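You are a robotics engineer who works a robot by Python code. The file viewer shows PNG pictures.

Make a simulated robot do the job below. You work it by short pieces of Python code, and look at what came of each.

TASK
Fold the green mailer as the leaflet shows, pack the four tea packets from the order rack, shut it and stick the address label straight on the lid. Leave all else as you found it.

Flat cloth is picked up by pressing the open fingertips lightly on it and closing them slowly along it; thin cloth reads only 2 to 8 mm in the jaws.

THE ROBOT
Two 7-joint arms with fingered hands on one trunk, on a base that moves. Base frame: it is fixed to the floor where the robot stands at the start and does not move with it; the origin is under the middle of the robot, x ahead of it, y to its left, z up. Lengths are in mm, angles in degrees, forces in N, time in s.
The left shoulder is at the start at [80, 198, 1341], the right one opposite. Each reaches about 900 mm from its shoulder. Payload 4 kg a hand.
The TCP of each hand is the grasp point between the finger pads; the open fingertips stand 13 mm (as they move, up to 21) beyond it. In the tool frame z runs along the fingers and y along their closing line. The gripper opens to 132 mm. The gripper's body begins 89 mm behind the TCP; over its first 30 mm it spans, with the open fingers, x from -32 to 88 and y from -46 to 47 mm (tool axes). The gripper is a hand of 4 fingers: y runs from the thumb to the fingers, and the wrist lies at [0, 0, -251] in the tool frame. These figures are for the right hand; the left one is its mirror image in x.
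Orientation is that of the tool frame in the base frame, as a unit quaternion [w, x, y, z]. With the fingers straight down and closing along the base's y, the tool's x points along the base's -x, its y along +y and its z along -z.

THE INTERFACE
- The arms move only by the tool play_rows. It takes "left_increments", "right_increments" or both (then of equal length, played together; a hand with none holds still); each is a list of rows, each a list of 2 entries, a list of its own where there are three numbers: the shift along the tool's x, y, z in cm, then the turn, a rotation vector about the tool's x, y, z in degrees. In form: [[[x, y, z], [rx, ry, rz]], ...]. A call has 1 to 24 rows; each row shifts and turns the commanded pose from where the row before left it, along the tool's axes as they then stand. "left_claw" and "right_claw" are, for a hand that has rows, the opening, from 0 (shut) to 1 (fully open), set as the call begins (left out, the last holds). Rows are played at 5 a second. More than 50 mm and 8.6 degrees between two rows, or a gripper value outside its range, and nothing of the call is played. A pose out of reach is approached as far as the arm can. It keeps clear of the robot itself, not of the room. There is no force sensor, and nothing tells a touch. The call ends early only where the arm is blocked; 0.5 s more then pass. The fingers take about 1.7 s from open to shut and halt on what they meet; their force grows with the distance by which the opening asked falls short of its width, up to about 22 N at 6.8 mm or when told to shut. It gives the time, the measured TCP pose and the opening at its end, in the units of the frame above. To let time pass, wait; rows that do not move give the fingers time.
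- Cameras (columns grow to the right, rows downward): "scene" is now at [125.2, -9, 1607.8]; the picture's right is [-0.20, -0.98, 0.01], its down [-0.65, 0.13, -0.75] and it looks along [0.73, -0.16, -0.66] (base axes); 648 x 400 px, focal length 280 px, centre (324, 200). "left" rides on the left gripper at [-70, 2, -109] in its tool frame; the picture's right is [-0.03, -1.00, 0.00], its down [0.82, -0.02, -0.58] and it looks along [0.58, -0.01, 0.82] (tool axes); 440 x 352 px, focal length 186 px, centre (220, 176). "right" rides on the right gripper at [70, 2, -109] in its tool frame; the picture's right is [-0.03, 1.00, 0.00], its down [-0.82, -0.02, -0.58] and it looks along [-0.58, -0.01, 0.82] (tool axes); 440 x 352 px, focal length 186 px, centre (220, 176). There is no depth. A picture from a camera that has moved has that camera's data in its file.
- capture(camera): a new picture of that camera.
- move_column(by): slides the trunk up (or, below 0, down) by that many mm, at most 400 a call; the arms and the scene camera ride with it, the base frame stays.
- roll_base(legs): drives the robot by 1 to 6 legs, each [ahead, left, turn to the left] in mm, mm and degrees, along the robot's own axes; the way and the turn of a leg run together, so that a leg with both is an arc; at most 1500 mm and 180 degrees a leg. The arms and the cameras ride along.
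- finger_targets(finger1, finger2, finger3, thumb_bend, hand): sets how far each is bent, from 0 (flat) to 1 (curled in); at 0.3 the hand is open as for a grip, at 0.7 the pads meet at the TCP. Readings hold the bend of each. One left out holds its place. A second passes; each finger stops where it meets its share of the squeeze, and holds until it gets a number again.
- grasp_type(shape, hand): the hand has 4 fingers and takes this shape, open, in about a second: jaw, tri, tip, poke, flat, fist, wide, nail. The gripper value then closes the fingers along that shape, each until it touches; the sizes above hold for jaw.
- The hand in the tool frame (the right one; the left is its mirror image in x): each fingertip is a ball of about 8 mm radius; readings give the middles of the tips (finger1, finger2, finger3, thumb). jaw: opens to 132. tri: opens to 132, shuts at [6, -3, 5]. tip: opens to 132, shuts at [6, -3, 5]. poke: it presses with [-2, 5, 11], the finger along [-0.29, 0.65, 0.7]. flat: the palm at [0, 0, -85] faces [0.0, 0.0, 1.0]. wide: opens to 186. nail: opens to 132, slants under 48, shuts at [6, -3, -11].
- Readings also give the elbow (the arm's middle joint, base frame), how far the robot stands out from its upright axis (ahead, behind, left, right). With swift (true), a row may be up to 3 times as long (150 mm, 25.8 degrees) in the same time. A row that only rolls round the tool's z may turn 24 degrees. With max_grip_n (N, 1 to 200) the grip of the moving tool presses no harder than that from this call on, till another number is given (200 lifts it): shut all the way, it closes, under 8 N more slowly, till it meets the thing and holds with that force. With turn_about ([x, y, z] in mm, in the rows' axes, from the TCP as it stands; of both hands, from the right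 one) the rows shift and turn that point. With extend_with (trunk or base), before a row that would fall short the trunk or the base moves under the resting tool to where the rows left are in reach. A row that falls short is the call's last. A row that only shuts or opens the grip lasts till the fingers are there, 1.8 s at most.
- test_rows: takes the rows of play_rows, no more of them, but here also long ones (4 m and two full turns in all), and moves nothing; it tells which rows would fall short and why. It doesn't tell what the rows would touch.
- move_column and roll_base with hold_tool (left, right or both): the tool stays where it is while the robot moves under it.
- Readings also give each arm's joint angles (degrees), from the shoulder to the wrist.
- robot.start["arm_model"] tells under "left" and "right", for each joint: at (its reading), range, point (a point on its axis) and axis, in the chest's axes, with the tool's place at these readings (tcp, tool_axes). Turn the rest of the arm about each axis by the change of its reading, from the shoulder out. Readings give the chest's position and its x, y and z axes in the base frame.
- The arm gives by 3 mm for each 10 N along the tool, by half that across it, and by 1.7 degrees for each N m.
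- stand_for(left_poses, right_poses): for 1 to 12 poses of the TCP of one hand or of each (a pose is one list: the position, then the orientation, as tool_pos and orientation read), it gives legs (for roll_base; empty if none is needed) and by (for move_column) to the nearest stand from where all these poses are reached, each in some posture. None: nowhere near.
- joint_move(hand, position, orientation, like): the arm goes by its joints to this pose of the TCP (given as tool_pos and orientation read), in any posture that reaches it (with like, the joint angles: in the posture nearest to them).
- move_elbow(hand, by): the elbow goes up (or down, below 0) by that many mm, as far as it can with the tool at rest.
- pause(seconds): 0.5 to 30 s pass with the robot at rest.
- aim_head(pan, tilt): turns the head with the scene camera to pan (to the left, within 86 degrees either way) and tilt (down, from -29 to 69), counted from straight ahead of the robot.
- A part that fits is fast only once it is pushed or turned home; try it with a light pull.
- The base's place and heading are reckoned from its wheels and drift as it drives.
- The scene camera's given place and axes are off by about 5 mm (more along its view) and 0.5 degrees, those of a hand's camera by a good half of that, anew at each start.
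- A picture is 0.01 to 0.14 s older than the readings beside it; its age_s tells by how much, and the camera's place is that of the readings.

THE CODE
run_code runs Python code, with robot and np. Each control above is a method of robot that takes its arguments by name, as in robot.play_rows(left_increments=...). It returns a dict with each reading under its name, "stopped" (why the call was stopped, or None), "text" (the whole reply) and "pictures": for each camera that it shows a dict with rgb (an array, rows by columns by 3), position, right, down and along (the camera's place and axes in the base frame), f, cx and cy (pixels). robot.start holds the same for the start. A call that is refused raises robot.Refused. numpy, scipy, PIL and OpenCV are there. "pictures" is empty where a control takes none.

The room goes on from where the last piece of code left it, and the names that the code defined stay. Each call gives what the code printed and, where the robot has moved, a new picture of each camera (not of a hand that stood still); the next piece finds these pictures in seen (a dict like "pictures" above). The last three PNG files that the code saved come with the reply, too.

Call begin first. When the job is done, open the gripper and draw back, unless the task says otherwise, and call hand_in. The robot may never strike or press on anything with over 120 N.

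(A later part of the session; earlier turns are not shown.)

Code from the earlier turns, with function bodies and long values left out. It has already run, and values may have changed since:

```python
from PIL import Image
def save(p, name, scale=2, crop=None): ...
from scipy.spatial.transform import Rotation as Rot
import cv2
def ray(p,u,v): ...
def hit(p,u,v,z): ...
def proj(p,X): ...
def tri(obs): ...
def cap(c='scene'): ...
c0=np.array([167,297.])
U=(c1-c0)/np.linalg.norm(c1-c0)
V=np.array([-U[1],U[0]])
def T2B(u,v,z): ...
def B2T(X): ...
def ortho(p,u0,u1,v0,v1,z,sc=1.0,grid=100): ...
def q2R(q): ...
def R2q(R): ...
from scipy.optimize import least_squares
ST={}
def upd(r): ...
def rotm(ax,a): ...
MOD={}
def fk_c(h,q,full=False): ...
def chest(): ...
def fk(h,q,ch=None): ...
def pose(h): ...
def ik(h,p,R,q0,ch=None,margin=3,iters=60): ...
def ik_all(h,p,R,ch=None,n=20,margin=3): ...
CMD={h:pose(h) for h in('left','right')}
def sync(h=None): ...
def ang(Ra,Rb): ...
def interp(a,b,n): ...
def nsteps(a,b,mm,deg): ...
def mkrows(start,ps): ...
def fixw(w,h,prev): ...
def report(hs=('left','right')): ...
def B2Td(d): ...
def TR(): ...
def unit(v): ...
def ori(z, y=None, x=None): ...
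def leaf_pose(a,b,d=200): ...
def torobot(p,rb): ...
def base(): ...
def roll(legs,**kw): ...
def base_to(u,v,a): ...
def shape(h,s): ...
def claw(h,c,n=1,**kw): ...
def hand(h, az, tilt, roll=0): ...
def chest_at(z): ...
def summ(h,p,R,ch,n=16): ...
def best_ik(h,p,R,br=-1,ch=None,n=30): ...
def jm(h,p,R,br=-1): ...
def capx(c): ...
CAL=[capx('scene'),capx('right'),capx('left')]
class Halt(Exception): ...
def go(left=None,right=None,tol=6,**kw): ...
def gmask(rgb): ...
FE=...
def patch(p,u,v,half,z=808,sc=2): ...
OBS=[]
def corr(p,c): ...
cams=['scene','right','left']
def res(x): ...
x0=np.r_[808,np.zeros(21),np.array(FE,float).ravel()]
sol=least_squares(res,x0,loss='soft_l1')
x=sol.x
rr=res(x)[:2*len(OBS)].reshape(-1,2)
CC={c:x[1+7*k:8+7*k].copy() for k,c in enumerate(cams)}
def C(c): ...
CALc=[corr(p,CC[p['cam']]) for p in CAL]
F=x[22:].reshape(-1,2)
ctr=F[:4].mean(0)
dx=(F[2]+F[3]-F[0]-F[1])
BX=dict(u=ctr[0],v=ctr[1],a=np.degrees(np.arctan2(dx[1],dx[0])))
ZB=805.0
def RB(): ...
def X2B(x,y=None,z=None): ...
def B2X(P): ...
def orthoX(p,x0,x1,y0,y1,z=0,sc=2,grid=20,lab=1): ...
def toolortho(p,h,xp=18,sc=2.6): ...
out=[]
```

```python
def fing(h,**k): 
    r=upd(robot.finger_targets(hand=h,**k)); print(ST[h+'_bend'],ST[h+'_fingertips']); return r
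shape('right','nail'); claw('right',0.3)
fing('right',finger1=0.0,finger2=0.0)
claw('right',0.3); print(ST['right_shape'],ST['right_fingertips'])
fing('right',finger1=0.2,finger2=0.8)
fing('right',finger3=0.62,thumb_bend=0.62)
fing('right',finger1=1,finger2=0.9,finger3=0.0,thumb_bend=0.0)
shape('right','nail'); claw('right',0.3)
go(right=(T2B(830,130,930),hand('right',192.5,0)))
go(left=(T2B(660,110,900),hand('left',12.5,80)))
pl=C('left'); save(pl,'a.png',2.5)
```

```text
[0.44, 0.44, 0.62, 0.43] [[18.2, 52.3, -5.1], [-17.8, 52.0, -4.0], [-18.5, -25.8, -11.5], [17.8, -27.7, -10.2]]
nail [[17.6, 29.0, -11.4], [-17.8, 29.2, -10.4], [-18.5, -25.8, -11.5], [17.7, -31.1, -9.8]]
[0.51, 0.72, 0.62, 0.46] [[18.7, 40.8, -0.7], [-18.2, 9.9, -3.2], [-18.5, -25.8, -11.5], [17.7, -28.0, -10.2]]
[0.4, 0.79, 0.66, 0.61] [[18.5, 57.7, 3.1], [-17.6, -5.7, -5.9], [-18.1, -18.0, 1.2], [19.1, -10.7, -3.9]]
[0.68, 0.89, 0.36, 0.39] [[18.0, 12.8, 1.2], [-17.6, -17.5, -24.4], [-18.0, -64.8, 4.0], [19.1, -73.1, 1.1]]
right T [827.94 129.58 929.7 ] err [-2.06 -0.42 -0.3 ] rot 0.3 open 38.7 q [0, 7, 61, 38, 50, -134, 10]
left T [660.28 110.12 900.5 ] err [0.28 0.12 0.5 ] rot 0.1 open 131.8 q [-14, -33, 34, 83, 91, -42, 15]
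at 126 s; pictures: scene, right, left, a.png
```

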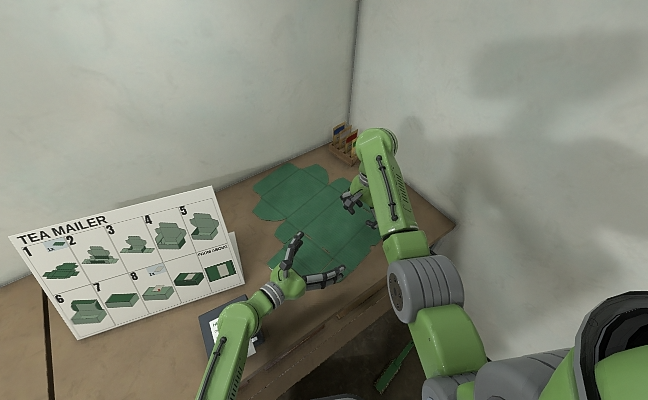

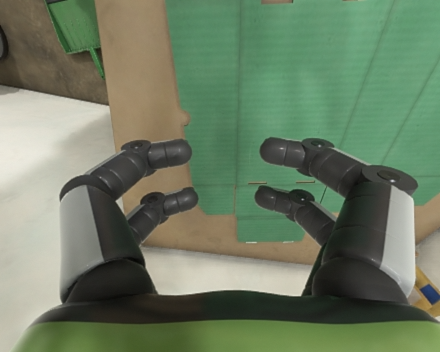

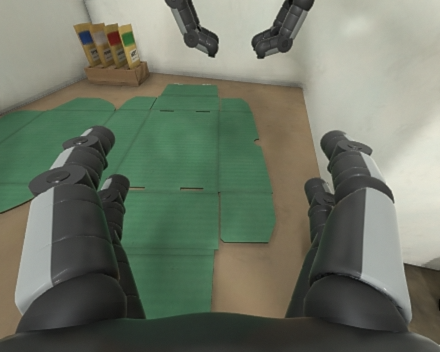

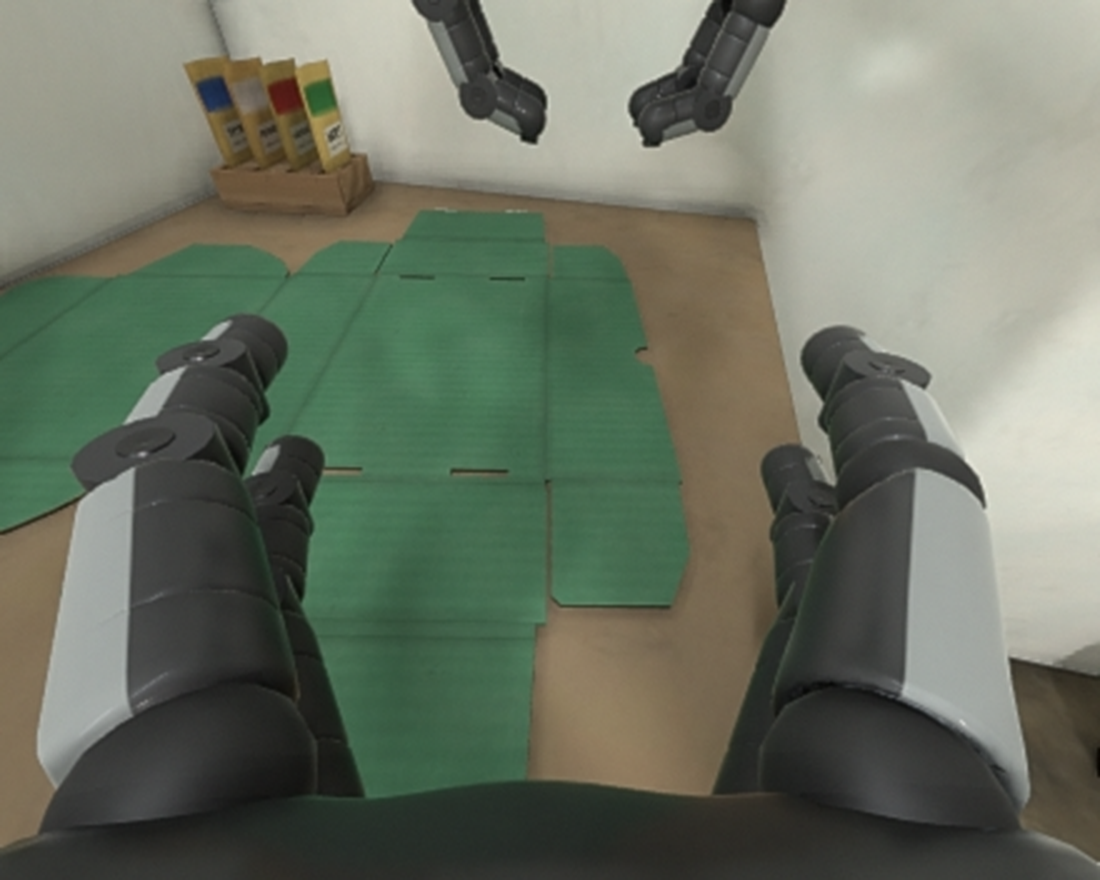

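```python
go(left=(T2B(660,110,940),hand('left',12.5,70)))
go(right=T2B(775,135,955))
pl=C('left'); pl2=dict(pl); pl2['tool']=pose('right')
Image.fromarray(toolortho(pl2,'right',18,6)[:600]).save('a.png')
go(right=T2B(860,130,960))
go(left=(T2B(580,60,1000),hand('left',30,40)))
pa=CALc[2]; pb=CALc[12]; pc=C('scene'); pd=C('left')
im=np.hstack([cv2.resize(pd['rgb'][176:352,60:260],None,fx=4,fy=4,interpolation=cv2.INTER_CUBIC),cv2.resize(pa['rgb'][176:352,60:260],None,fx=4,fy=4,interpolation=cv2.INTER_CUBIC)])
Image.fromarray(im).save('b.png')
```

```text
left T [661.1  110.36 941.7 ] err [1.1  0.36 1.7 ] rot 0.3 open 131.8 q [-16, -41, 49, 86, 65, -48, 45]
right T [775.27 133.94 955.9 ] err [ 0.27 -1.06  0.9 ] rot 0.2 open 38.7 q [-6, 0, 74, 32, 50, -135, 17]
right T [857.66 130.55 959.8 ] err [-2.34  0.55 -0.2 ] rot 0.1 open 38.7 q [3, 11, 66, 29, 49, -133, 6]
left T [ 581.44   62.26 1002.3 ] err [1.44 2.26 2.3 ] rot 0.1 open 131.8 q [-33, -59, 73, 104, 27, -92, 117]
at 130 s; pictures: scene, right, left, a.png, b.png
```

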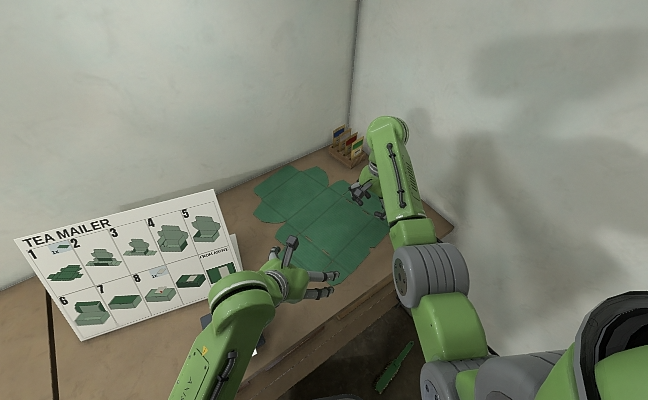

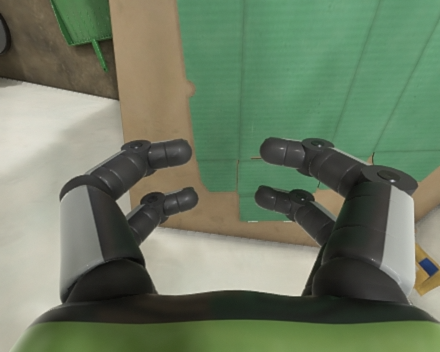

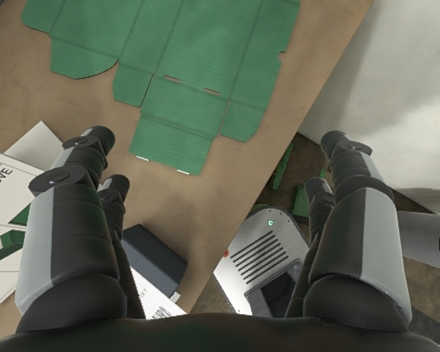

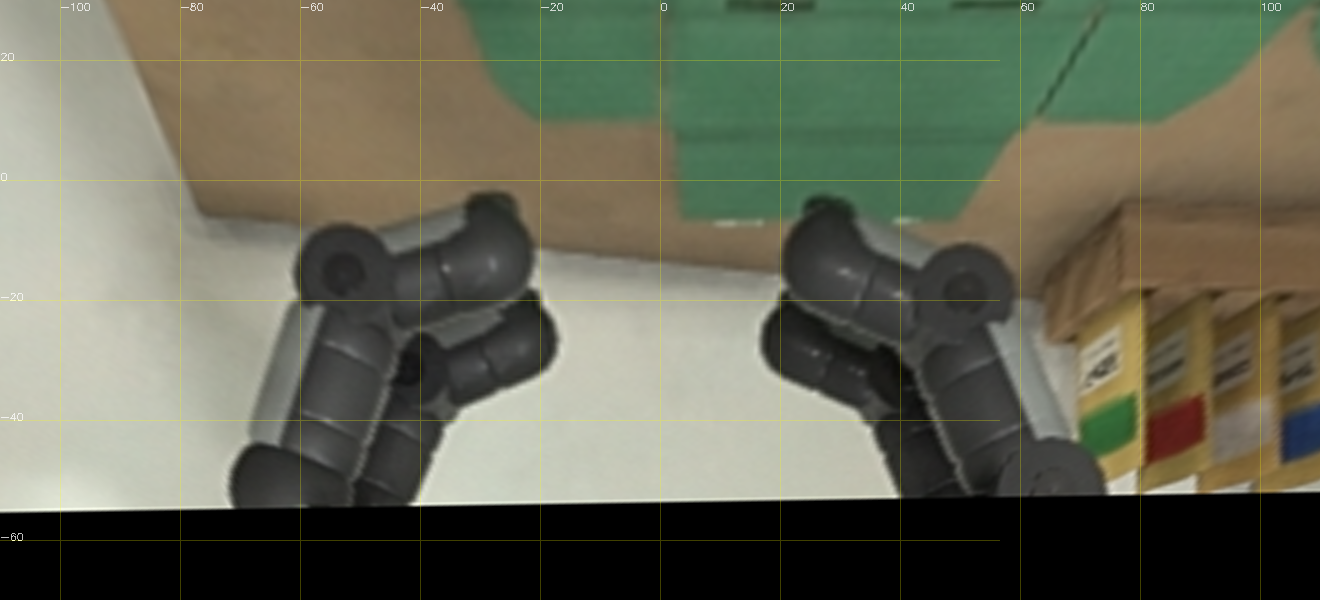

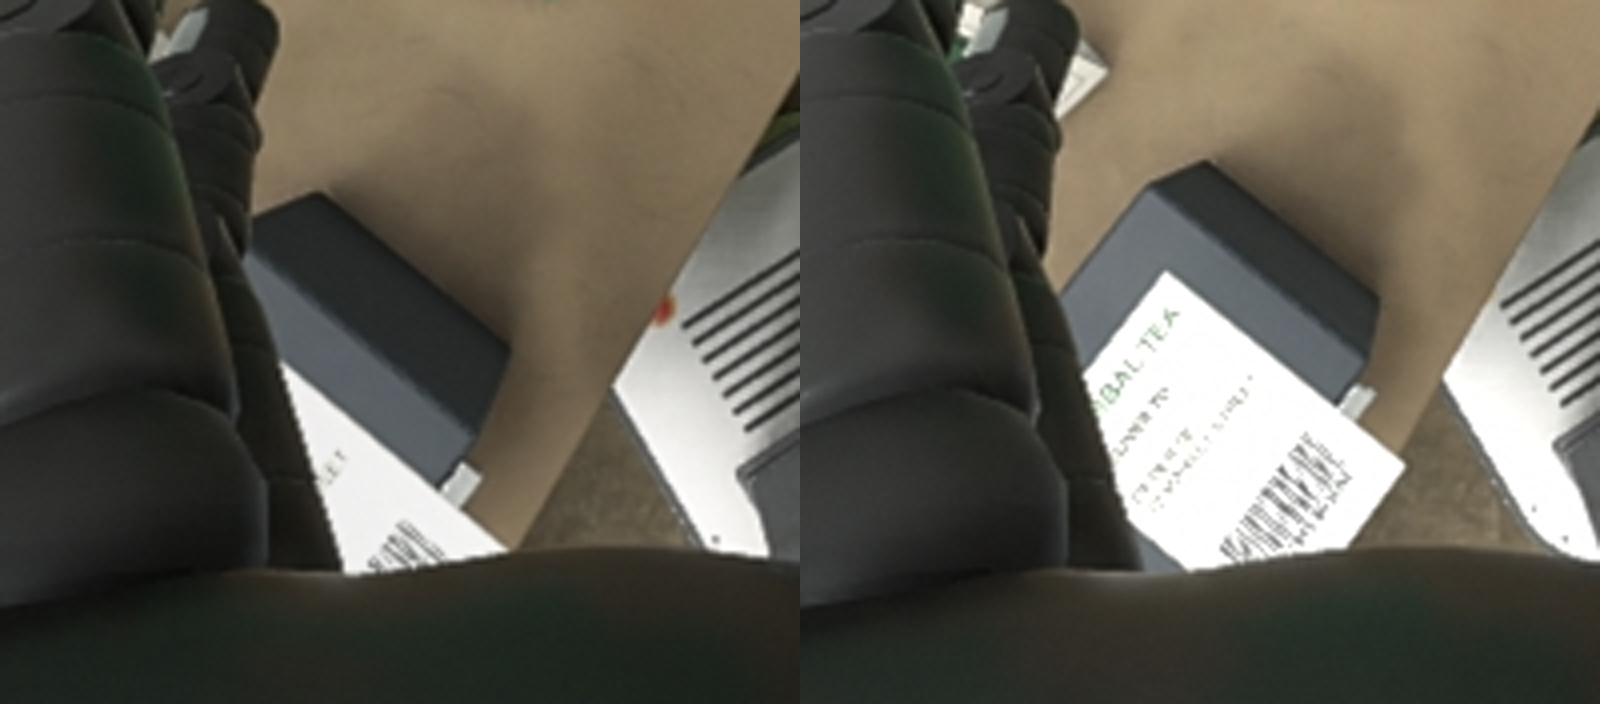

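```python
def vert(p,bot,top,zb=803):
    b=hit(p,*bot,zb); zs=np.arange(zb,1150,0.5); q=proj(p,np.c_[np.tile(b[:2],(len(zs),1)),zs]); k=np.argmin(np.linalg.norm(q-top,axis=1)); return B2T(b),zs[k],np.linalg.norm(q[k]-top)
print(vert(pa,(162.5,216),(147,222.7)),vert(pa,(205,251),(202.5,266)))
print([B2T(hit(pa,60+(a-800)/4,176+b/4,856)) for a,b in [(1166,271),(1404,466),(1148,187),(1370,360)]])
pe=CALc[0]
for nm,px in [('tr',(214,190)),('tl',(15,238)),('br',(240,278)),('bl',(83,341))]: print(nm,[B2T(hit(pe,*px,z)) for z in (805,1060)])
save(pe,'a.png',4,crop=(170,110,400,330))
```

```text
(array([450.85, 140.77, 803.  ]), np.float64(882.5), np.float64(0.4128248207625684)) (array([435.46,  35.48, 803.  ]), np.float64(874.0), np.float64(0.5259817366910016))
[array([417.32, 122.95, 856.  ]), array([400.24,  -0.83, 856.  ]), array([442.38, 147.41, 856.  ]), array([428.95,  32.32, 856.  ])]
tr [array([530.56, 622.53, 805.  ]), array([ 504.6,  357.9, 1060. ])]
tl [array([-82.06, 796.8 , 805.  ]), array([  89.39,  476.  , 1060.  ])]
br [array([460.  , 238.45, 805.  ]), array([ 456.78,   97.58, 1060.  ])]
bl [array([ 57.26, 314.35, 805.  ]), array([ 183.82,  149.03, 1060.  ])]
at 130 s; pictures: a.png
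```

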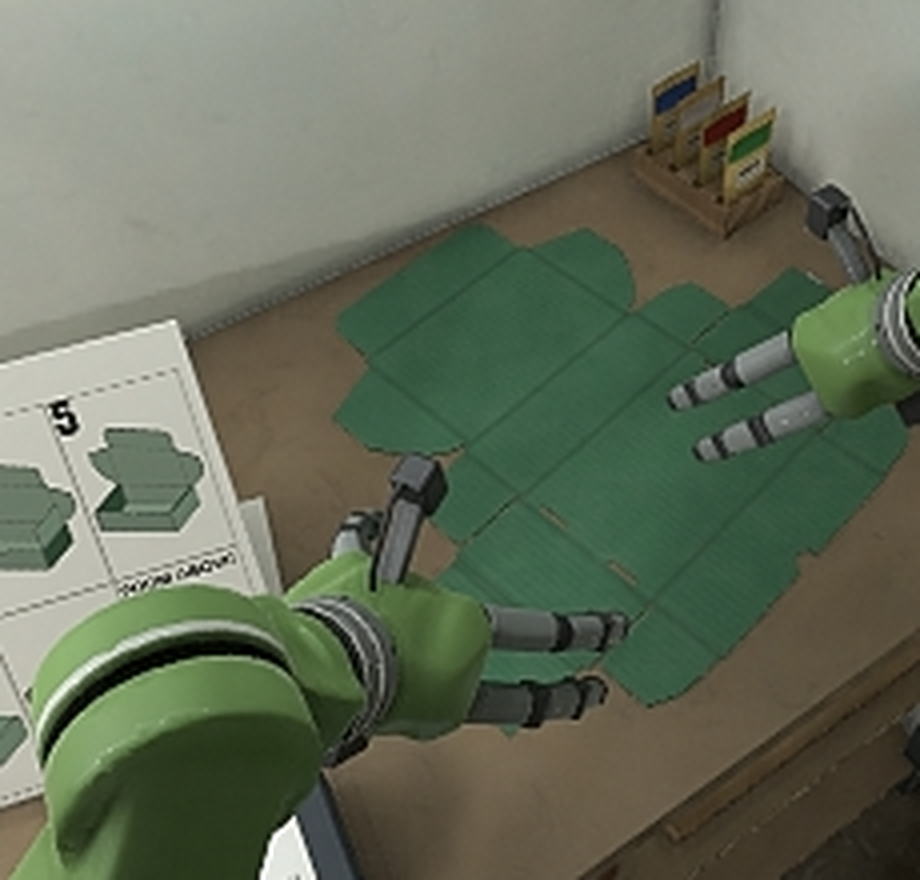

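```python
ANG={k:0. for k in 'F B eFL eFR eBL eBR sL sR tL tR iL iR lid dL dR tuck'.split()}
def hinge(pt,ax,a):
    R=rotm(unit(ax),np.radians(a)); T=np.eye(4); T[:3,:3]=R; T[:3,3]=np.array(pt)-R@np.array(pt,float); return T
def frames(A=None):
    A={**ANG,**(A or {})}; T={'base':np.eye(4)}
    T['F']=hinge([0,-72,0],[-1,0,0],A['F']); T['B']=hinge([0,72,0],[1,0,0],A['B'])
    T['lid']=T['B']@hinge([0,143,0],[1,0,0],A['lid']); T['tuck']=T['lid']@hinge([0,283,0],[1,0,0],A['tuck'])
    for n,s_ in(('L',-1),('R',1)):
        ax=[0,-s_,0]
        T['eF'+n]=T['F']@hinge([110*s_,0,0],ax,A['eF'+n]); T['eB'+n]=T['B']@hinge([110*s_,0,0],ax,A['eB'+n])
        T['s'+n]=hinge([112.5*s_,0,0],ax,A['s'+n]); T['t'+n]=T['s'+n]@hinge([185*s_,0,0],ax,A['t'+n]); T['i'+n]=T['t'+n]@hinge([191*s_,0,0],ax,A['i'+n])
        T['d'+n]=T['lid']@hinge([102*s_,0,0],ax,A['d'+n])
    return T
POLY={'base':[(-112.5,-72),(112.5,-72),(112.5,72),(-112.5,72)],'F':[(-110,-72),(110,-72),(110,-143),(-110,-143)],'B':[(-110,72),(110,72),(110,143),(-110,143)],
 'lid':[(-102,143),(102,143),(102,283),(-102,283)],'tuck':[(-97.5,283),(97.5,283),(97.5,332),(92,344),(80,349),(-80,349),(-92,344),(-97.5,332)]}
for n,s_ in(('L',-1),('R',1)):
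    m_=lambda L:[(s_*a,b) for a,b in L]
    POLY['eF'+n]=m_([(110,-75),(173,-75),(177,-79),(177,-125),(153,-138),(110,-141)]); POLY['eB'+n]=m_([(110,75),(173,75),(177,79),(177,125),(153,138),(110,141)])
    POLY['s'+n]=m_([(112.5,-73),(185,-73),(185,73),(112.5,73)]); POLY['t'+n]=m_([(185,-68),(191,-68),(191,68),(185,68)]); POLY['i'+n]=m_([(191,-68),(261,-66),(261,66),(191,68)])
    POLY['d'+n]=m_([(102,145),(118,150),(133,160),(149,179),(164,204),(164,255),(102,276)])
def PP(name,x,y,z=0,A=None): return (frames(A)[name]@[x,y,z,1])[:3]
def polys(A=None):
    T=frames(A); return {k:(np.c_[np.array(v),np.zeros(len(v)),np.ones(len(v))]@T[k].T)[:,:3] for k,v in POLY.items()}
def overlay(p,A=None,sc=2,crop=None,only=None,col=(255,60,255)):
    im=cv2.resize(p['rgb'],None,fx=sc,fy=sc,interpolation=cv2.INTER_CUBIC); ov=im.copy()
    for k,P in polys(A).items():
        if only is not None and k not in only: continue
        for a,b in zip(P,np.roll(P,-1,0)):
            X=X2B(a+(b-a)*np.linspace(0,1,9)[:,None]); ok=((X-p['position'])@p['along'])>15
            if ok.sum()>1: q=proj(p,X[ok])*sc; cv2.line(ov,tuple(np.clip(q[0]*16,-1e6,1e6).astype(int)),tuple(np.clip(q[-1]*16,-1e6,1e6).astype(int)),col,1,cv2.LINE_AA,4)
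    im=cv2.addWeighted(im,.4,ov,.6,0)
    if crop: im=im[int(crop[1]*sc):int(crop[3]*sc),int(crop[0]*sc):int(crop[2]*sc)]
    return im
def finger_pts(y,z,nail=False):
    # y,z: tip centre (y>0); returns centreline spheres
    if nail: dip=np.array([y+22,z-6])
    else:
        a=np.radians(np.interp(y,[6,24,47,74,102],[33,24,12,-8,-35])); dip=np.array([y+22*np.sin(a),z-22*np.cos(a)])
    b=np.array([28,-90.]); d=dip-b; L=np.linalg.norm(d); l1,l2=50,34
    if L>=l1+l2: pip=b+d*l1/(l1+l2)
    else:
        aa=(l1*l1-l2*l2+L*L)/(2*L); hh=np.sqrt(l1*l1-aa*aa); e=d/L; pip=b+e*aa+np.array([e[1],-e[0]])*hh
    t=np.array([y,z]); return [(t,8),((t+dip)/2,8),(dip,9),(dip*2/3+pip/3,9.5),(dip/3+pip*2/3,9.5),(pip,11),(pip*2/3+b/3,11),(pip/3+b*2/3,11),(b,12)]
def hand_sph(h,tips=None,nail=None,op=None):
    m=1 if h=='right' else -1
    if op is not None: tips=[[m*18,op/2+7,5],[-m*18,op/2+7,5],[-m*18,-op/2-7,5],[m*18,-op/2-7,5]]; nail=False
    if tips is None: tips=ST[h+'_fingertips']
    S=[]
    for i,t in enumerate(tips):
        s_=1 if i<2 else -1
        nl=(t[2]<-7 and s_*t[1]<45) if nail is None else nail
        for (y,z),r in finger_pts(s_*t[1],t[2],nl): S.append([t[0],s_*y,z,r])
    for x_ in(-14,14):
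        for y_ in(-26,0,26):
            for z_ in(-105,-122): S.append([x_,y_,z_,21])
    S+=[[0,0,-150,34],[0,0,-180,36],[0,0,-215,44],[0,0,-251,56],[m*76,2,-117,20],[m*58,0,-138,12],[m*42,0,-150,12]]
    return np.array(S,float)
def world_sph(h,P,q=None,**k):
    S=hand_sph(h,**k); W=np.c_[P[0]+S[:,:3]@P[1].T,S[:,3]]
    if q is not None:
        _,_,pts=fk(h,q); e=pts[3]; w=pts[5]
        W=np.vstack([W,[[*(e+(w-e)*f),r] for f,r in((0,58),(.2,50),(.4,48),(.6,46),(.8,46))]])
    return W
def boxdist(T,lo,hi): return np.linalg.norm(np.maximum(0,np.maximum(np.array(lo)-T,T-np.array(hi))),axis=1)
LF=np.array([np.array([460,225,805])*(1-b)*a+np.array([55,305,805])*(1-b)*(1-a)+np.array([503,358,1060])*b*a+np.array([88,450,1060])*b*(1-a) for a in np.linspace(0,1,25) for b in np.linspace(0,1,18)]+[[460+45*a,225+170*a,805] for a in np.linspace(0,1,10)])
def envd(W):
    T=np.c_[(W[:,:2]-c0)@U,(W[:,:2]-c0)@V,W[:,2]]; r=W[:,3]
    return dict(table=(boxdist(T,[-20,-12,760],[1125,585,803])-r).min(),back=(585-T[:,1]-r).min(),wall=(1125-T[:,0]-r).min(),disp=(boxdist(T,[320,-5,800],[452,158,880])-r).min(),
      leaf=(np.linalg.norm(T[:,None]-LF,axis=2).min(1)-r).min(),rack=(boxdist(T,[1015,400,800],[1115,570,960])-r).min())
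def pand(W,A=None):
    X=B2X(W[:,:3]); T=frames(A); out={}
    for k,pl_ in POLY.items():
        Lc=(X-T[k][:3,3])@T[k][:3,:3]; ct=np.array(pl_,np.float32)
        d2=np.array([max(0,-cv2.pointPolygonTest(ct,(float(a),float(b)),True)) for a,b,_ in Lc])
        d=np.hypot(d2,Lc[:,2])-W[:,3]; i=int(np.argmin(d)); out[k]=(round(float(d[i]),1),i)
    return out
def expand(left,right,mm=15,deg=5):
    W={'left':left,'right':right}; hs=('left','right')
    W={h:([] if W[h] is None else W[h] if isinstance(W[h],list) else [W[h]]) for h in hs}
    n=max(len(W[h]) for h in hs); path={h:[] for h in hs}; cur={h:CMD[h] for h in hs}
    for i in range(n):
        tg={h:(fixw(W[h][i],h,cur[h]) if i<len(W[h]) else cur[h]) for h in hs}
        k=max(nsteps(cur[h],tg[h],mm,deg) for h in hs)
        for h in hs: path[h]+=interp(cur[h],tg[h],k); cur[h]=tg[h]
    return path
def check(left=None,right=None,pan=False,show=True,lop=None,rop=None,A=None):
    path=expand(left,right); q={h:ST[h+'_joint angles'] for h in path}; mn={}; worst={h:0 for h in path}
    mov=[h for h,w in(('left',left),('right',right)) if w is not None]
    for i in range(len(path['left'])):
        W={}
        for h in path:
            q[h],e=ik(h,*path[h][i],q[h],margin=0); worst[h]=max(worst[h],e); W[h]=world_sph(h,path[h][i],q[h],op=lop if h=='left' else rop)
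            if h in mov:
                for k,v in envd(W[h]).items(): mn[h[0]+'.'+k]=min(mn.get(h[0]+'.'+k,1e9),v)
                if pan:
                    for k,v in pand(W[h],A).items(): mn[h[0]+'.'+k]=min(mn.get(h[0]+'.'+k,1e9),v[0])
        d=(np.linalg.norm(W['left'][:,None,:3]-W['right'][None,:,:3],axis=2)-W['left'][:,None,3]-W['right'][None,:,3]).min(); mn['hands']=min(mn.get('hands',1e9),d)
    if show: print('check',{k:round(float(v)) for k,v in mn.items() if v<(12 if k[2:] in POLY else 35)},'ik',{h:round(float(worst[h]),1) for h in mov},{h:np.round(q[h]).astype(int).tolist() for h in mov})
    return mn
go0=go
def go(left=None,right=None,force=False,**kw):
    lc,rc=kw.get('lc'),kw.get('rc')
    mn=check(left,right,show=False)
    if lc is not None or rc is not None:
        m2=check(left,right,show=False,lop=None if lc is None else 132*lc,rop=None if rc is None else 132*rc); mn={k:min(v,m2[k]) for k,v in mn.items()}
    bad={k:round(float(v)) for k,v in mn.items() if v<(-9 if 'table' in k else 5)}
    if bad and not force: raise Halt('clearance '+str(bad))
    go0(left,right,**kw)
def HB(h,az,tilt,roll=0): return hand(h,az+BX['a'],tilt,roll)
def OB(z,y=None,x=None):
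    Rz=rotm([0,0,1],np.radians(BX['a'])); return ori(Rz@unit(z),y=None if y is None else Rz@unit(y),x=None if x is None else Rz@unit(x))
def at(Pbox,R,off): return (X2B(Pbox)-R@np.array(off,float),R)
def tips(h): p,R=pose(h); return B2X(p+np.array(ST[h+'_fingertips'])@R.T)
def drawsph(im,p,W,sc=2):
    for w in W:
        d=(w[:3]-p['position'])@p['along']
        if d>20: q=proj(p,w[:3])*sc; cv2.circle(im,(int(q[0]),int(q[1])),int(w[3]*p['f']/d*sc),(255,255,0),1)
    return im
ps=C('scene'); im=overlay(ps,sc=3)
for h in MOD: drawsph(im,ps,world_sph(h,pose(h),ST[h+'_joint angles']),3)
Image.fromarray(im[300:1150,450:1500]).save('a.png')
Rh=HB('left',15,45); check(left=at([-40,35,8],Rh,[18,0,5]),pan=True,lop=40)
```

```text
check {'l.table': 2, 'l.base': 0, 'l.B': 6} ik {'left': 0.3} {'left': [-23, 10, 34, 41, 26, -48, 84]}
at 130 s; pictures: a.png
```

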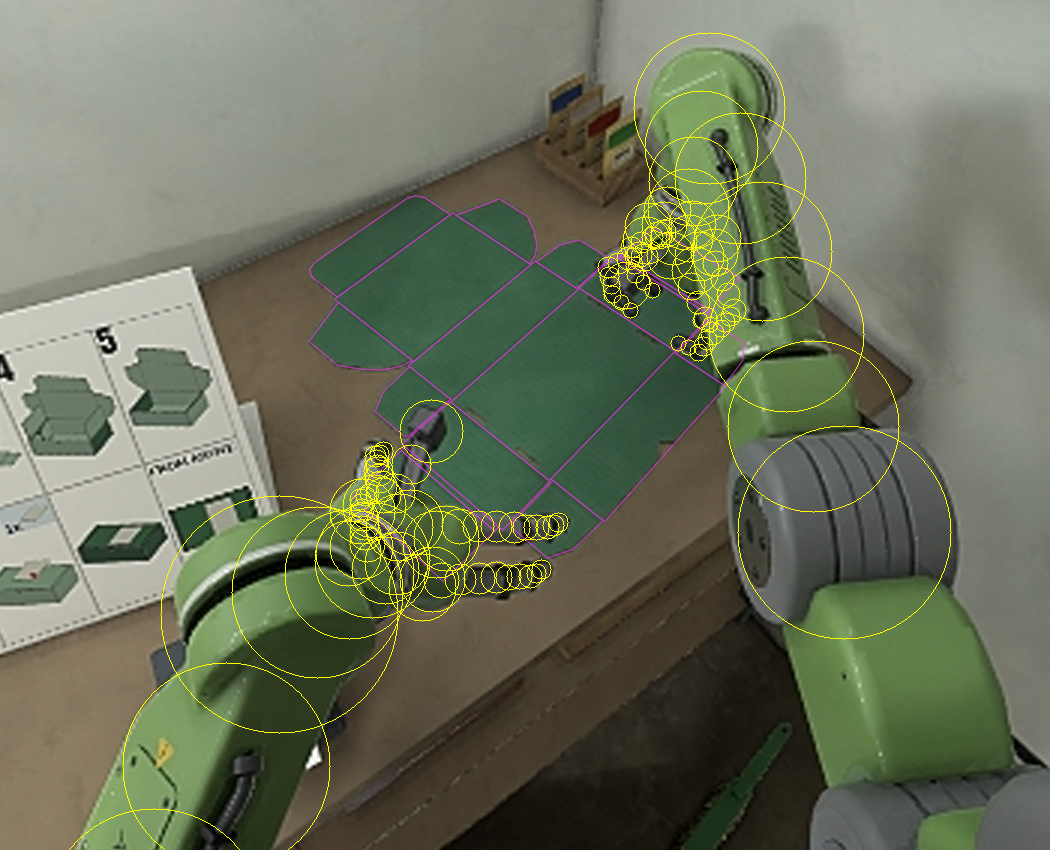

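```python
def pause(t): return upd(robot.pause(seconds=t))
def errX(h): return (pose(h)[0]-CMD[h][0])@RB()
go(right=(X2B(70,-130,100),HB('right',180,0)))
Rh=HB('left',12,45)
go(left=[at([-70,20,90],Rh,[18,0,5]),at([-45,35,25],Rh,[18,0,5])],lc=0.3)
pause(0.5)
for z in (14,11,9,7,5,3):
    go(left=at([-45,35,z],Rh,[18,0,5]),quiet=True); print(z,errX('left'),tips('left')[2:3],tips('left')[1:2],ST['left_fingertips'][1:3])
```

```text
right T [908.71 105.63 904.9 ] err [-2.14 -0.58 -0.1 ] rot 0.0 open 38.7 q [9, 14, 55, 31, 44, -124, -6]
left T [770.59 247.37 849.5 ] err [-0.67  1.11  3.24] rot 0.3 open 40.2 q [-22, 5, 40, 44, 30, -55, 82]
14 [-0.68  0.35  3.04] [[-40.09   9.28  16.83]] [[-51.18  62.94  16.75]] [[17.9, 28.2, 5.3], [18.2, -26.6, 5.2]]
11 [-0.66  2.    2.94] [[-40.11  10.98  13.66]] [[-51.14  64.66  13.72]] [[17.9, 28.2, 5.3], [18.2, -26.6, 5.2]]
9 [0.81 1.67 2.54] [[-38.65  10.65  11.26]] [[-49.68  64.33  11.32]] [[17.9, 28.2, 5.3], [18.2, -26.6, 5.2]]
7 [1.34 0.49 2.74] [[-38.12   9.44   9.51]] [[-49.11  63.13   9.47]] [[17.9, 28.2, 5.3], [18.2, -26.6, 5.2]]
5 [ 0.76 -0.65  4.54] [[-38.71   8.3    9.31]] [[-49.7   61.99   9.27]] [[17.9, 28.2, 5.3], [18.2, -26.6, 5.2]]
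left T [772.07 245.73 830.7 ] err [ 0.8  -0.53  6.44] rot 0.2 open 40.2 q [-22, 7, 37, 41, 30, -49, 79]
[]
Traceback (most recent call last):
  File "code26", line 9, in <module>
    go(left=at([-45,35,z],Rh,[18,0,5]),quiet=True); print(z,errX('left'),tips('left')[2:3],tips('left')[1:2],ST['left_fingertips'][1:3])
    ~~^^^^^^^^^^^^^^^^^^^^^^^^^^^^^^^^^^^^^^^^^^^^
  File "code25", line 109, in go
    go0(left,right,**kw)
    ~~~^^^^^^^^^^^^^^^^^
  File "code18", line 11, in go
    raise Halt('off by more than tol: '+h)
Halt: off by more than tol: left
at 138 s; pictures: scene, right, left
```

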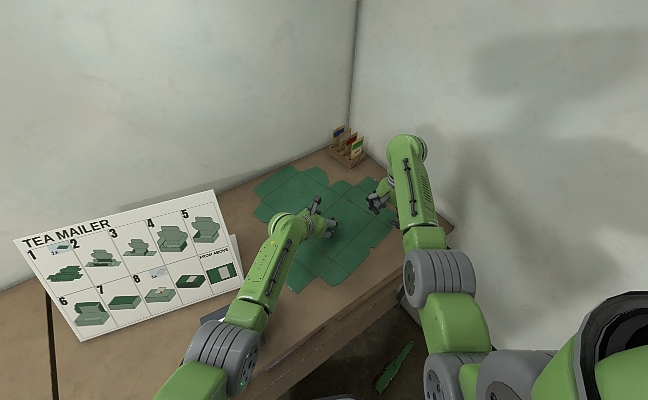

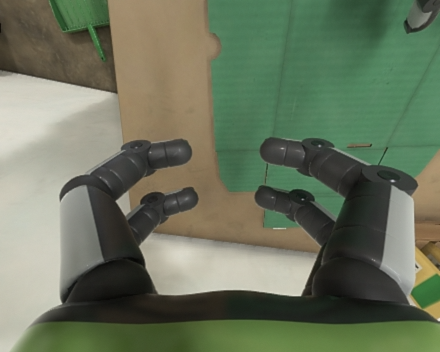

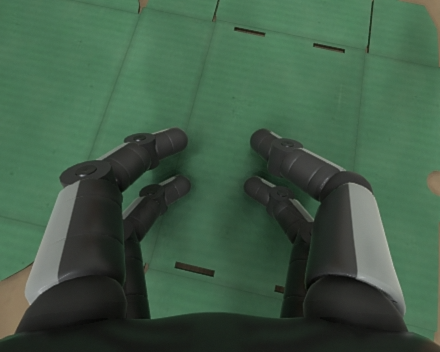

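```python
def settle(h,tg=None):
    tg=tg or CMD[h]; pause(0.5); sync(h); go(**{h:tg},quiet=True,tol=None,force=True)
for i in range(3): fing('right',finger1=0.05,finger2=0.05)
tl_=np.radians(7)
Rn=OB([0,np.sin(tl_),-np.cos(tl_)],x=[-1,0,0])
NAIL=[0,-28,-2.5]
go(right=at([55,-155,14],Rn,NAIL)); settle('right')
for z in (6,3,1,-1,-3):
    go(right=at([55,-155,z],Rn,NAIL),quiet=True,tol=None); print(z,errX('right'),tips('right')[2:].ravel())
```

```text
[0.46, 0.46, 0.62, 0.42] [[18.1, 48.8, -2.7], [-17.6, 49.4, -2.9], [-17.7, -28.1, -10.3], [18.3, -28.0, -10.0]]
[0.33, 0.32, 0.62, 0.4] [[16.8, 70.3, 0.2], [-17.5, 71.2, 1.8], [-17.7, -28.1, -10.3], [18.3, -28.0, -10.0]]
[0.16, 0.15, 0.62, 0.4] [[18.2, 89.1, -3.6], [-17.4, 90.2, -3.9], [-17.7, -28.1, -10.3], [19.0, -28.1, -10.9]]
right T [892.21 107.17 818.9 ] err [-3.32  1.18 -1.03] rot 0.3 open 112.3 q [10, 7, 47, 37, 39, -105, -17]
6 [ 0.62 -1.76 -1.33] [  73.28 -157.8    12.6    36.57 -157.84   13.07]
3 [ 0.3  -2.02 -0.03] [  73.01 -158.     10.96   36.3  -158.12   11.42]
1 [ 1.17 -2.5  -0.03] [  73.82 -158.52    8.96   37.12 -158.56    9.42]
-1 [ 0.95 -2.49  0.07] [  73.61 -158.52    7.     36.9  -158.57    7.47]
-3 [ 1.4  -3.5   0.37] [  74.06 -159.53    5.3    37.36 -159.57    5.77]
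at 147 s; pictures: scene, right
```

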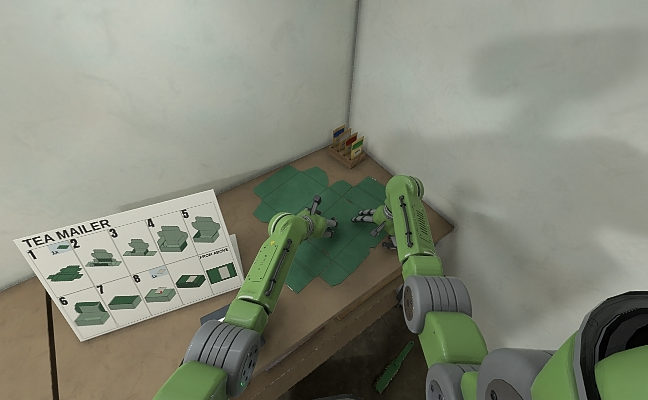

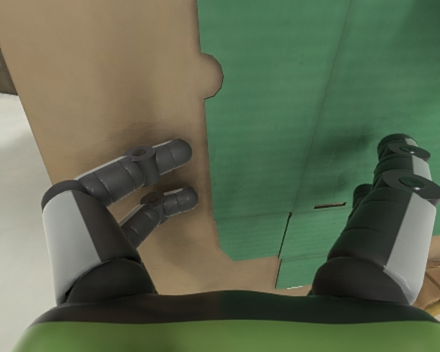

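```python
for z in (-4,-5):
    go(right=at([55,-155,z],Rn,NAIL),quiet=True,tol=None); print(z,errX('right'),tips('right')[2:].ravel(),ST['right_fingertips'][2:])
out=[]
for y in (-147,-141,-134):
    go(right=at([55,y,-5],Rn,NAIL),quiet=True,tol=None,mm=3); print(y,errX('right'),tips('right')[2:].ravel(),ST['right_fingertips'][2:])
    out.append(overlay(C('right'),sc=2.5,crop=(80,30,300,280)))
Image.fromarray(np.hstack(out)).save('a.png')
```

```text
-4 [ 1.34 -3.85 -0.03] [  73.99 -159.87    3.96   37.29 -159.91    4.42] [[-17.7, -28.1, -10.3], [19.0, -28.1, -10.9]]
-5 [ 1.53 -3.77  0.57] [  74.18 -159.79    3.56   37.47 -159.83    4.02] [[-17.7, -28.1, -10.3], [19.0, -28.1, -10.9]]
-147 [ 1.83 -1.98  0.07] [  74.48 -150.      3.06   37.78 -150.04    3.52] [[-17.7, -28.1, -10.3], [19.0, -28.1, -10.9]]
-141 [ 2.41 -3.66 -0.43] [  75.36 -146.97    2.41   38.36 -145.72    3.02] [[-18.0, -29.4, -10.3], [19.0, -28.1, -10.9]]
-134 [ 3.12 -2.99  1.57] [  76.15 -139.51    3.79   39.15 -138.1     5.02] [[-18.0, -29.7, -9.8], [19.0, -28.1, -10.9]]
at 151 s; pictures: scene, right, a.png
```

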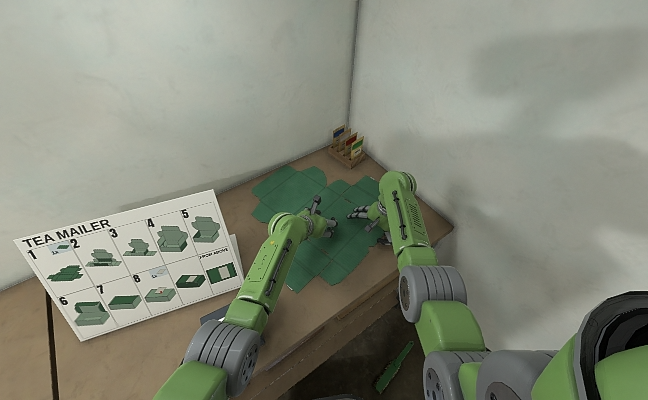

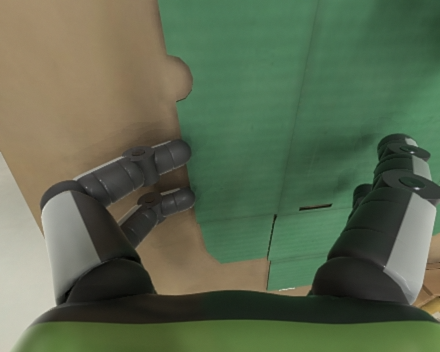

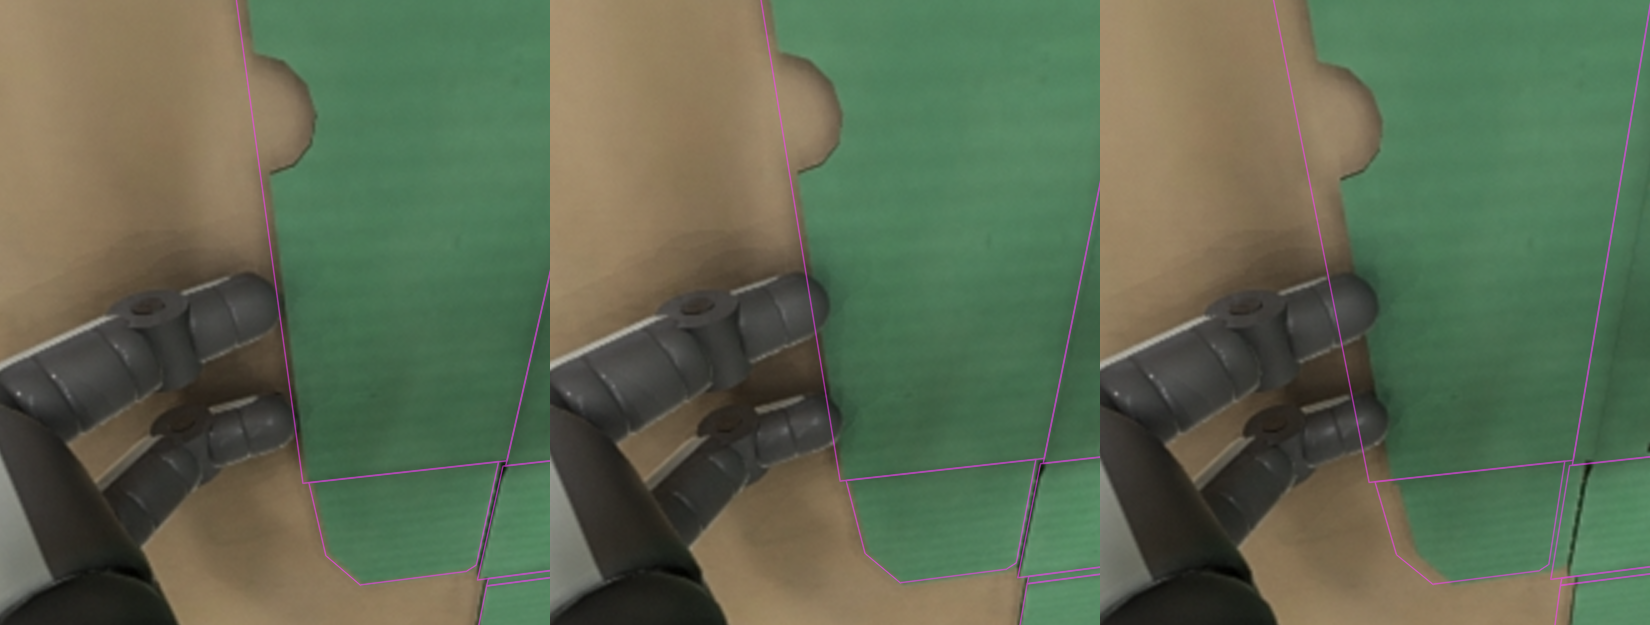

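```python
out=[]
for y,z in ((-133,0),(-131,8)):
    go(right=at([55,y,z],Rn,NAIL),quiet=True,tol=None,mm=2); print(y,errX('right'),tips('right')[2:].ravel(),ST['right_fingertips'][2:])
    out.append(overlay(C('right'),sc=2.5,crop=(80,30,300,280)))
out.append(overlay(C('left'),sc=2.5,crop=(220,30,440,280)))
Image.fromarray(np.hstack(out)).save('a.png'); print(errX('left'),tips('left'))
```

```text
-133 [ 2.46 -2.53  0.07] [  76.15 -135.76    9.13   37.96 -137.91    7.16] [[-18.7, -27.2, -11.3], [19.5, -29.5, -9.8]]
-131 [ 3.47 -2.87  0.17] [  77.13 -134.14   17.14   39.83 -134.71   16.95] [[-18.7, -27.2, -11.3], [18.6, -27.8, -11.3]]
[ 1.5  -1.08  5.44] [[-24.52  65.85  34.14]
 [-48.87  60.45   8.74]
 [-37.55   6.93   7.86]
 [-11.7   11.73  34.47]]
at 153 s; pictures: scene, right, a.png
```

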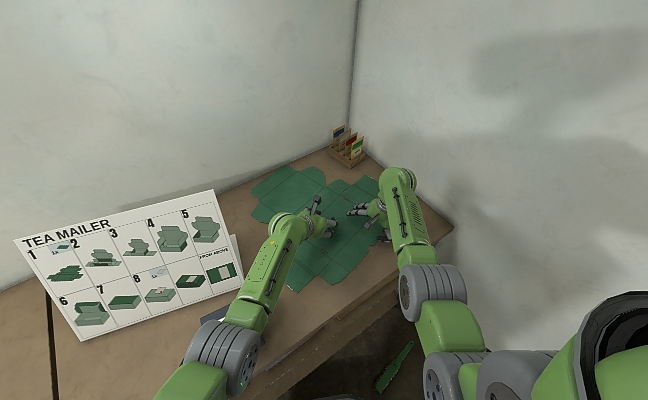

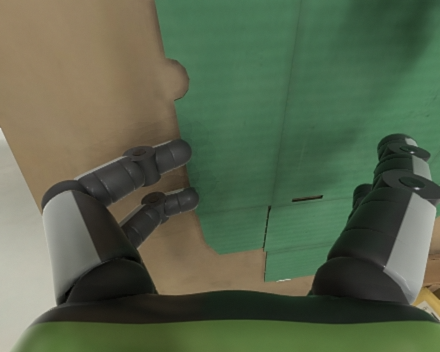

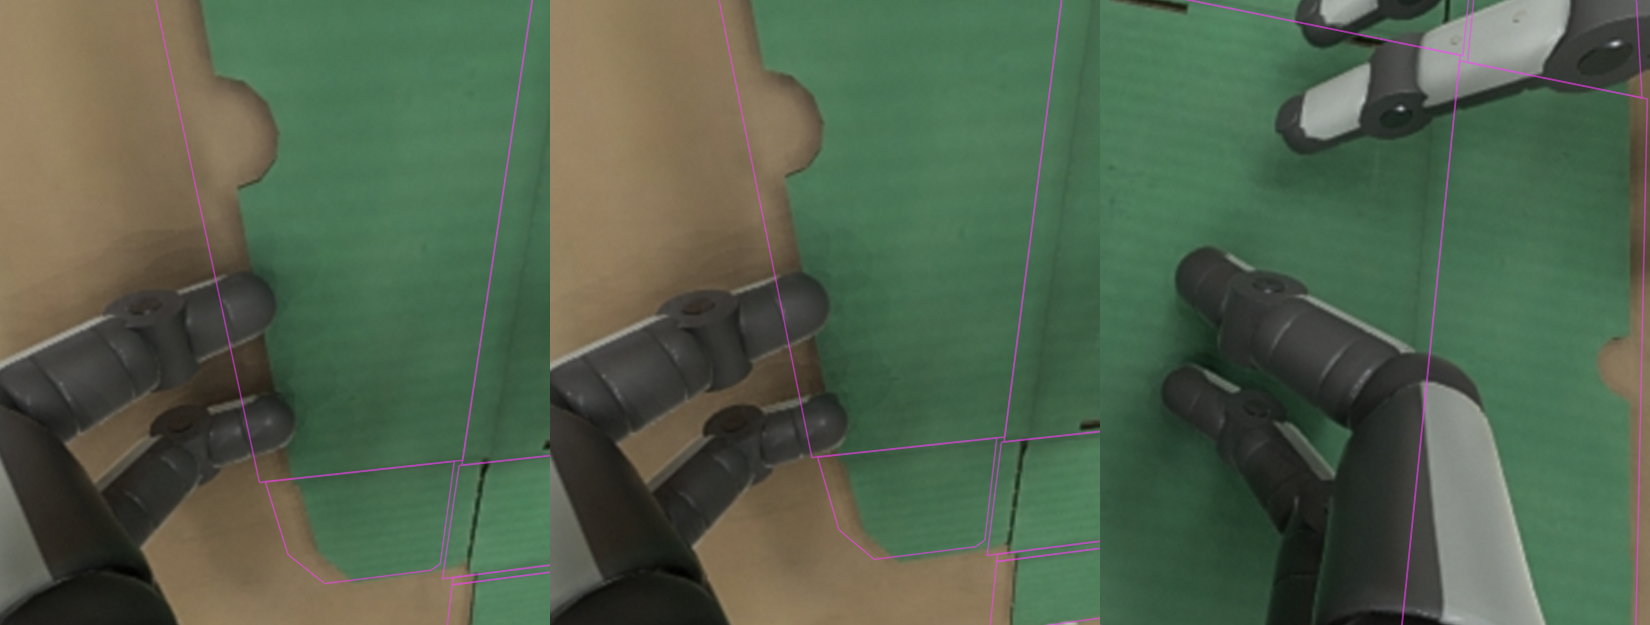

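```python
from scipy.ndimage import map_coordinates, distance_transform_edt
def classes(p):
    f=cv2.GaussianBlur(p['rgb'].astype(np.float32),(0,0),0.5); s_=f.sum(-1)+20
    r,g,b=f[...,0]/s_,f[...,1]/s_,f[...,2]/s_
    card=(g-r>0.045)&(b-r>-0.02); table=(r-b>0.045)&(r-g>0.01)
    return card,table,(g-r)
def sil_fit(pics,keys=('u','v','a'),iters=4,rad=12,show=True):
    # fits the model's free edges to card/bench boundaries
    pre=[classes(p) for p in pics]
    def setx(x):
        for k,v in zip(keys,x): (BX if k in BX else ANG)[k]=float(v)
    x=np.array([(BX if k in BX else ANG)[k] for k in keys],float)
    S=[(k,np.array(a),np.array(b)) for k,v in POLY.items() for a,b in zip(v,v[1:]+v[:1])]
    for it in range(iters):
        T=frames(); M=[]
        for ip,p in enumerate(pics):
            card,table,gr=pre[ip]; H,Wd=gr.shape; rr=max(3,rad*(0.6**it))
            for k,a,b in S:
                n=max(1,int(np.linalg.norm(b-a)/8))
                for t in (np.arange(n)+.5)/n:
                    l=np.r_[a+(b-a)*t,0,1]; X=X2B((T[k]@l)[:3]); dep=(X-p['position'])@p['along']
                    if dep<30: continue
                    q=proj(p,X); q2=proj(p,X2B((T[k]@(l+np.r_[unit(b-a),0,0]))[:3])); d=unit(q2-q); nrm=np.array([-d[1],d[0]])
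                    R_=max(2.5,rr*p['f']/dep); ss=np.arange(-R_-2,R_+2.01,0.5); pts=q+ss[:,None]*nrm-0.5
                    if pts.min()<1 or pts[:,0].max()>Wd-2 or pts[:,1].max()>H-2: continue
                    ii=np.round(pts).astype(int); cd=card[ii[:,1],ii[:,0]]; tb=table[ii[:,1],ii[:,0]]
                    if not((cd[:3].all() and tb[-3:].all()) or (cd[-3:].all() and tb[:3].all())): continue
                    pr=map_coordinates(gr,[pts[:,1],pts[:,0]],order=1); mid=(pr[:3].mean()+pr[-3:].mean())/2
                    z=np.where(np.diff(np.sign(pr-mid))!=0)[0]
                    if len(z)!=1: continue
                    z=z[0]; s0=ss[z]+0.5*(mid-pr[z])/(pr[z+1]-pr[z]); M.append((ip,k,l,q+s0*nrm,nrm,dep/p['f']))
        if len(M)<8: print('few points',len(M)); return
        def rs(x):
            setx(x); T=frames(); return np.r_[[(proj(pics[ip],X2B((T[k]@l)[:3]))-q)@nr*min(sc,1.2) for ip,k,l,q,nr,sc in M],(x-x_0)*0.05]
        x_0=x.copy(); x=least_squares(rs,x,loss='soft_l1',f_scale=0.7,x_scale=1.0,diff_step=1e-4).x; setx(x)
    if show: print('fit',dict(zip(keys,np.round(x,1).tolist())),'n',len(M),'med %.2f'%np.median(np.abs(rs(x)[:len(M)])))
print(BX); sil_fit([C('scene'),C('right'),C('left')])
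Rn=OB([0,np.sin(np.radians(3)),-np.cos(np.radians(3))],x=[-1,0,0])
go(right=[at([30,-160,15],Rn,NAIL),at([30,-160,4],Rn,NAIL)]); settle('right')
for z in (0,-2,-4,-6,-8,-10):
    go(right=at([30,-160,z],Rn,NAIL),quiet=True,tol=None,force=True); e=errX('right'); print(z,e,tips('right')[2:].ravel(),ST['right_fingertips'][2:])
    if e[2]>2: break
```

```text
{'u': np.float64(814.4013735518612), 'v': np.float64(218.00117516149152), 'a': np.float64(12.484120105530753)}
fit {'u': 814.0, 'v': 223.5, 'a': 14.0} n 215 med 0.51
right T [876.47  99.16 809.1 ] err [ 1.44 -3.56  1.13] rot 0.3 open 112.4 q [8, 7, 48, 36, 36, -106, -15]
0 [-0.77  1.39 -2.27] [  47.9  -158.22    6.75   10.6  -158.82    6.62] [[-18.7, -27.2, -11.3], [18.6, -27.8, -11.3]]
-2 [-0.45  0.88 -1.97] [  48.23 -158.74    5.05   10.93 -159.34    4.92] [[-18.7, -27.2, -11.3], [18.6, -27.8, -11.3]]
-4 [-0.17  0.99 -0.17] [  48.45 -158.68    4.78   11.15 -159.2     4.67] [[-18.7, -27.2, -11.3], [18.6, -27.8, -11.3]]
-6 [-0.33  2.66  1.03] [  48.35 -156.95    4.05   11.05 -157.55    3.92] [[-18.7, -27.2, -11.3], [18.6, -27.8, -11.3]]
-8 [0.95 1.68 2.93] [  49.68 -157.9     3.95   12.38 -158.11    4.74] [[-18.7, -27.2, -11.3], [18.6, -27.3, -12.2]]
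at 158 s; pictures: scene, right
```

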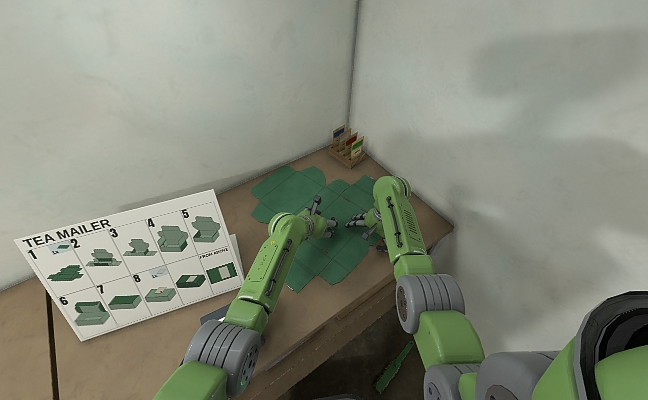

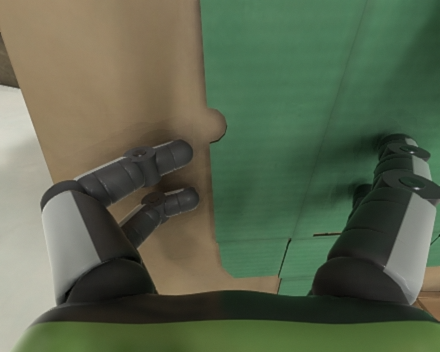

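```python
go(right=at([30,-160,12],Rn,NAIL),tol=None,force=True)
for i in range(2): fing('right',finger1=0.0,finger2=0.0)
Rn=OB([0,np.sin(np.radians(5)),-np.cos(np.radians(5))],x=[-1,0,0])
go(right=at([-0+45,-157,6],Rn,NAIL),force=True); settle('right')
for z in (0,-2,-4,-6,-8,-10):
    go(right=at([45,-157,z],Rn,NAIL),quiet=True,tol=None,force=True); e=errX('right'); print(z,e,tips('right')[:,2],ST['right_fingertips'][2:])
    if e[2]>2: break
out=[]
for y in (-145,-140,-136):
    go(right=at([45,y,z],Rn,NAIL),quiet=True,tol=None,mm=2,force=True); print(y,errX('right'),tips('right')[2:].ravel(),ST['right_fingertips'][2:])
    out.append(overlay(C('right'),sc=2.5,crop=(80,30,300,280)))
Image.fromarray(np.hstack(out)).save('a.png')
```

```text
right T [875.82 104.05 816.1 ] err [0.79 1.32 0.13] rot 0.2 open 112.5 q [7, 7, 48, 35, 36, -107, -14]
[0.0, 0.0, 0.63, 0.98] [[18.0, 104.1, -13.4], [-17.6, 104.0, -13.0], [-18.7, -27.2, -11.3], [19.3, -28.7, -10.9]]
[0.0, 0.0, 0.63, 1.0] [[18.0, 104.1, -13.4], [-17.6, 104.0, -13.0], [-18.7, -27.2, -11.3], [19.2, -27.5, -9.8]]
right T [888.82 110.38 809.2 ] err [-0.04  1.09 -1.75] rot 0.3 open 117.1 q [8, 11, 45, 34, 36, -104, -18]
0 [ 1.53 -0.23  1.65] [23.94 23.27 10.47 10.72] [[-18.7, -27.2, -11.3], [18.8, -27.5, -11.4]]
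-2 [1.03 0.97 1.15] [21.44 20.85  8.    6.44] [[-18.7, -27.2, -11.3], [18.8, -27.9, -9.7]]
-4 [1.37 1.44 0.95] [19.44 18.76  5.71  4.24] [[-18.7, -27.2, -11.3], [18.8, -27.9, -9.7]]
-6 [0.92 0.71 1.35] [17.84 17.16  4.11  4.65] [[-18.7, -27.2, -11.3], [19.4, -27.8, -11.7]]
-8 [0.57 0.77 1.95] [16.44 15.76  2.71  3.64] [[-18.7, -27.2, -11.3], [19.2, -26.7, -12.0]]
-10 [ 2.03 -0.89  3.45] [15.53 14.88  2.33  3.23] [[-18.7, -27.2, -11.3], [19.2, -26.7, -12.0]]
-145 [1.79 0.35 3.75] [  65.61 -145.08    2.22   28.21 -146.32    3.05] [[-18.7, -27.8, -10.9], [18.7, -28.9, -11.6]]
-140 [ 2.63 -0.18  4.45] [  65.46 -141.09    4.02   28.96 -141.86    3.55] [[-17.8, -28.1, -12.1], [18.7, -28.9, -11.6]]
-136 [ 2.99 -1.43  4.45] [  65.86 -138.31    4.04   29.36 -139.14    3.5 ] [[-17.8, -28.1, -12.1], [18.7, -28.9, -11.6]]
at 170 s; pictures: scene, right, a.png
```

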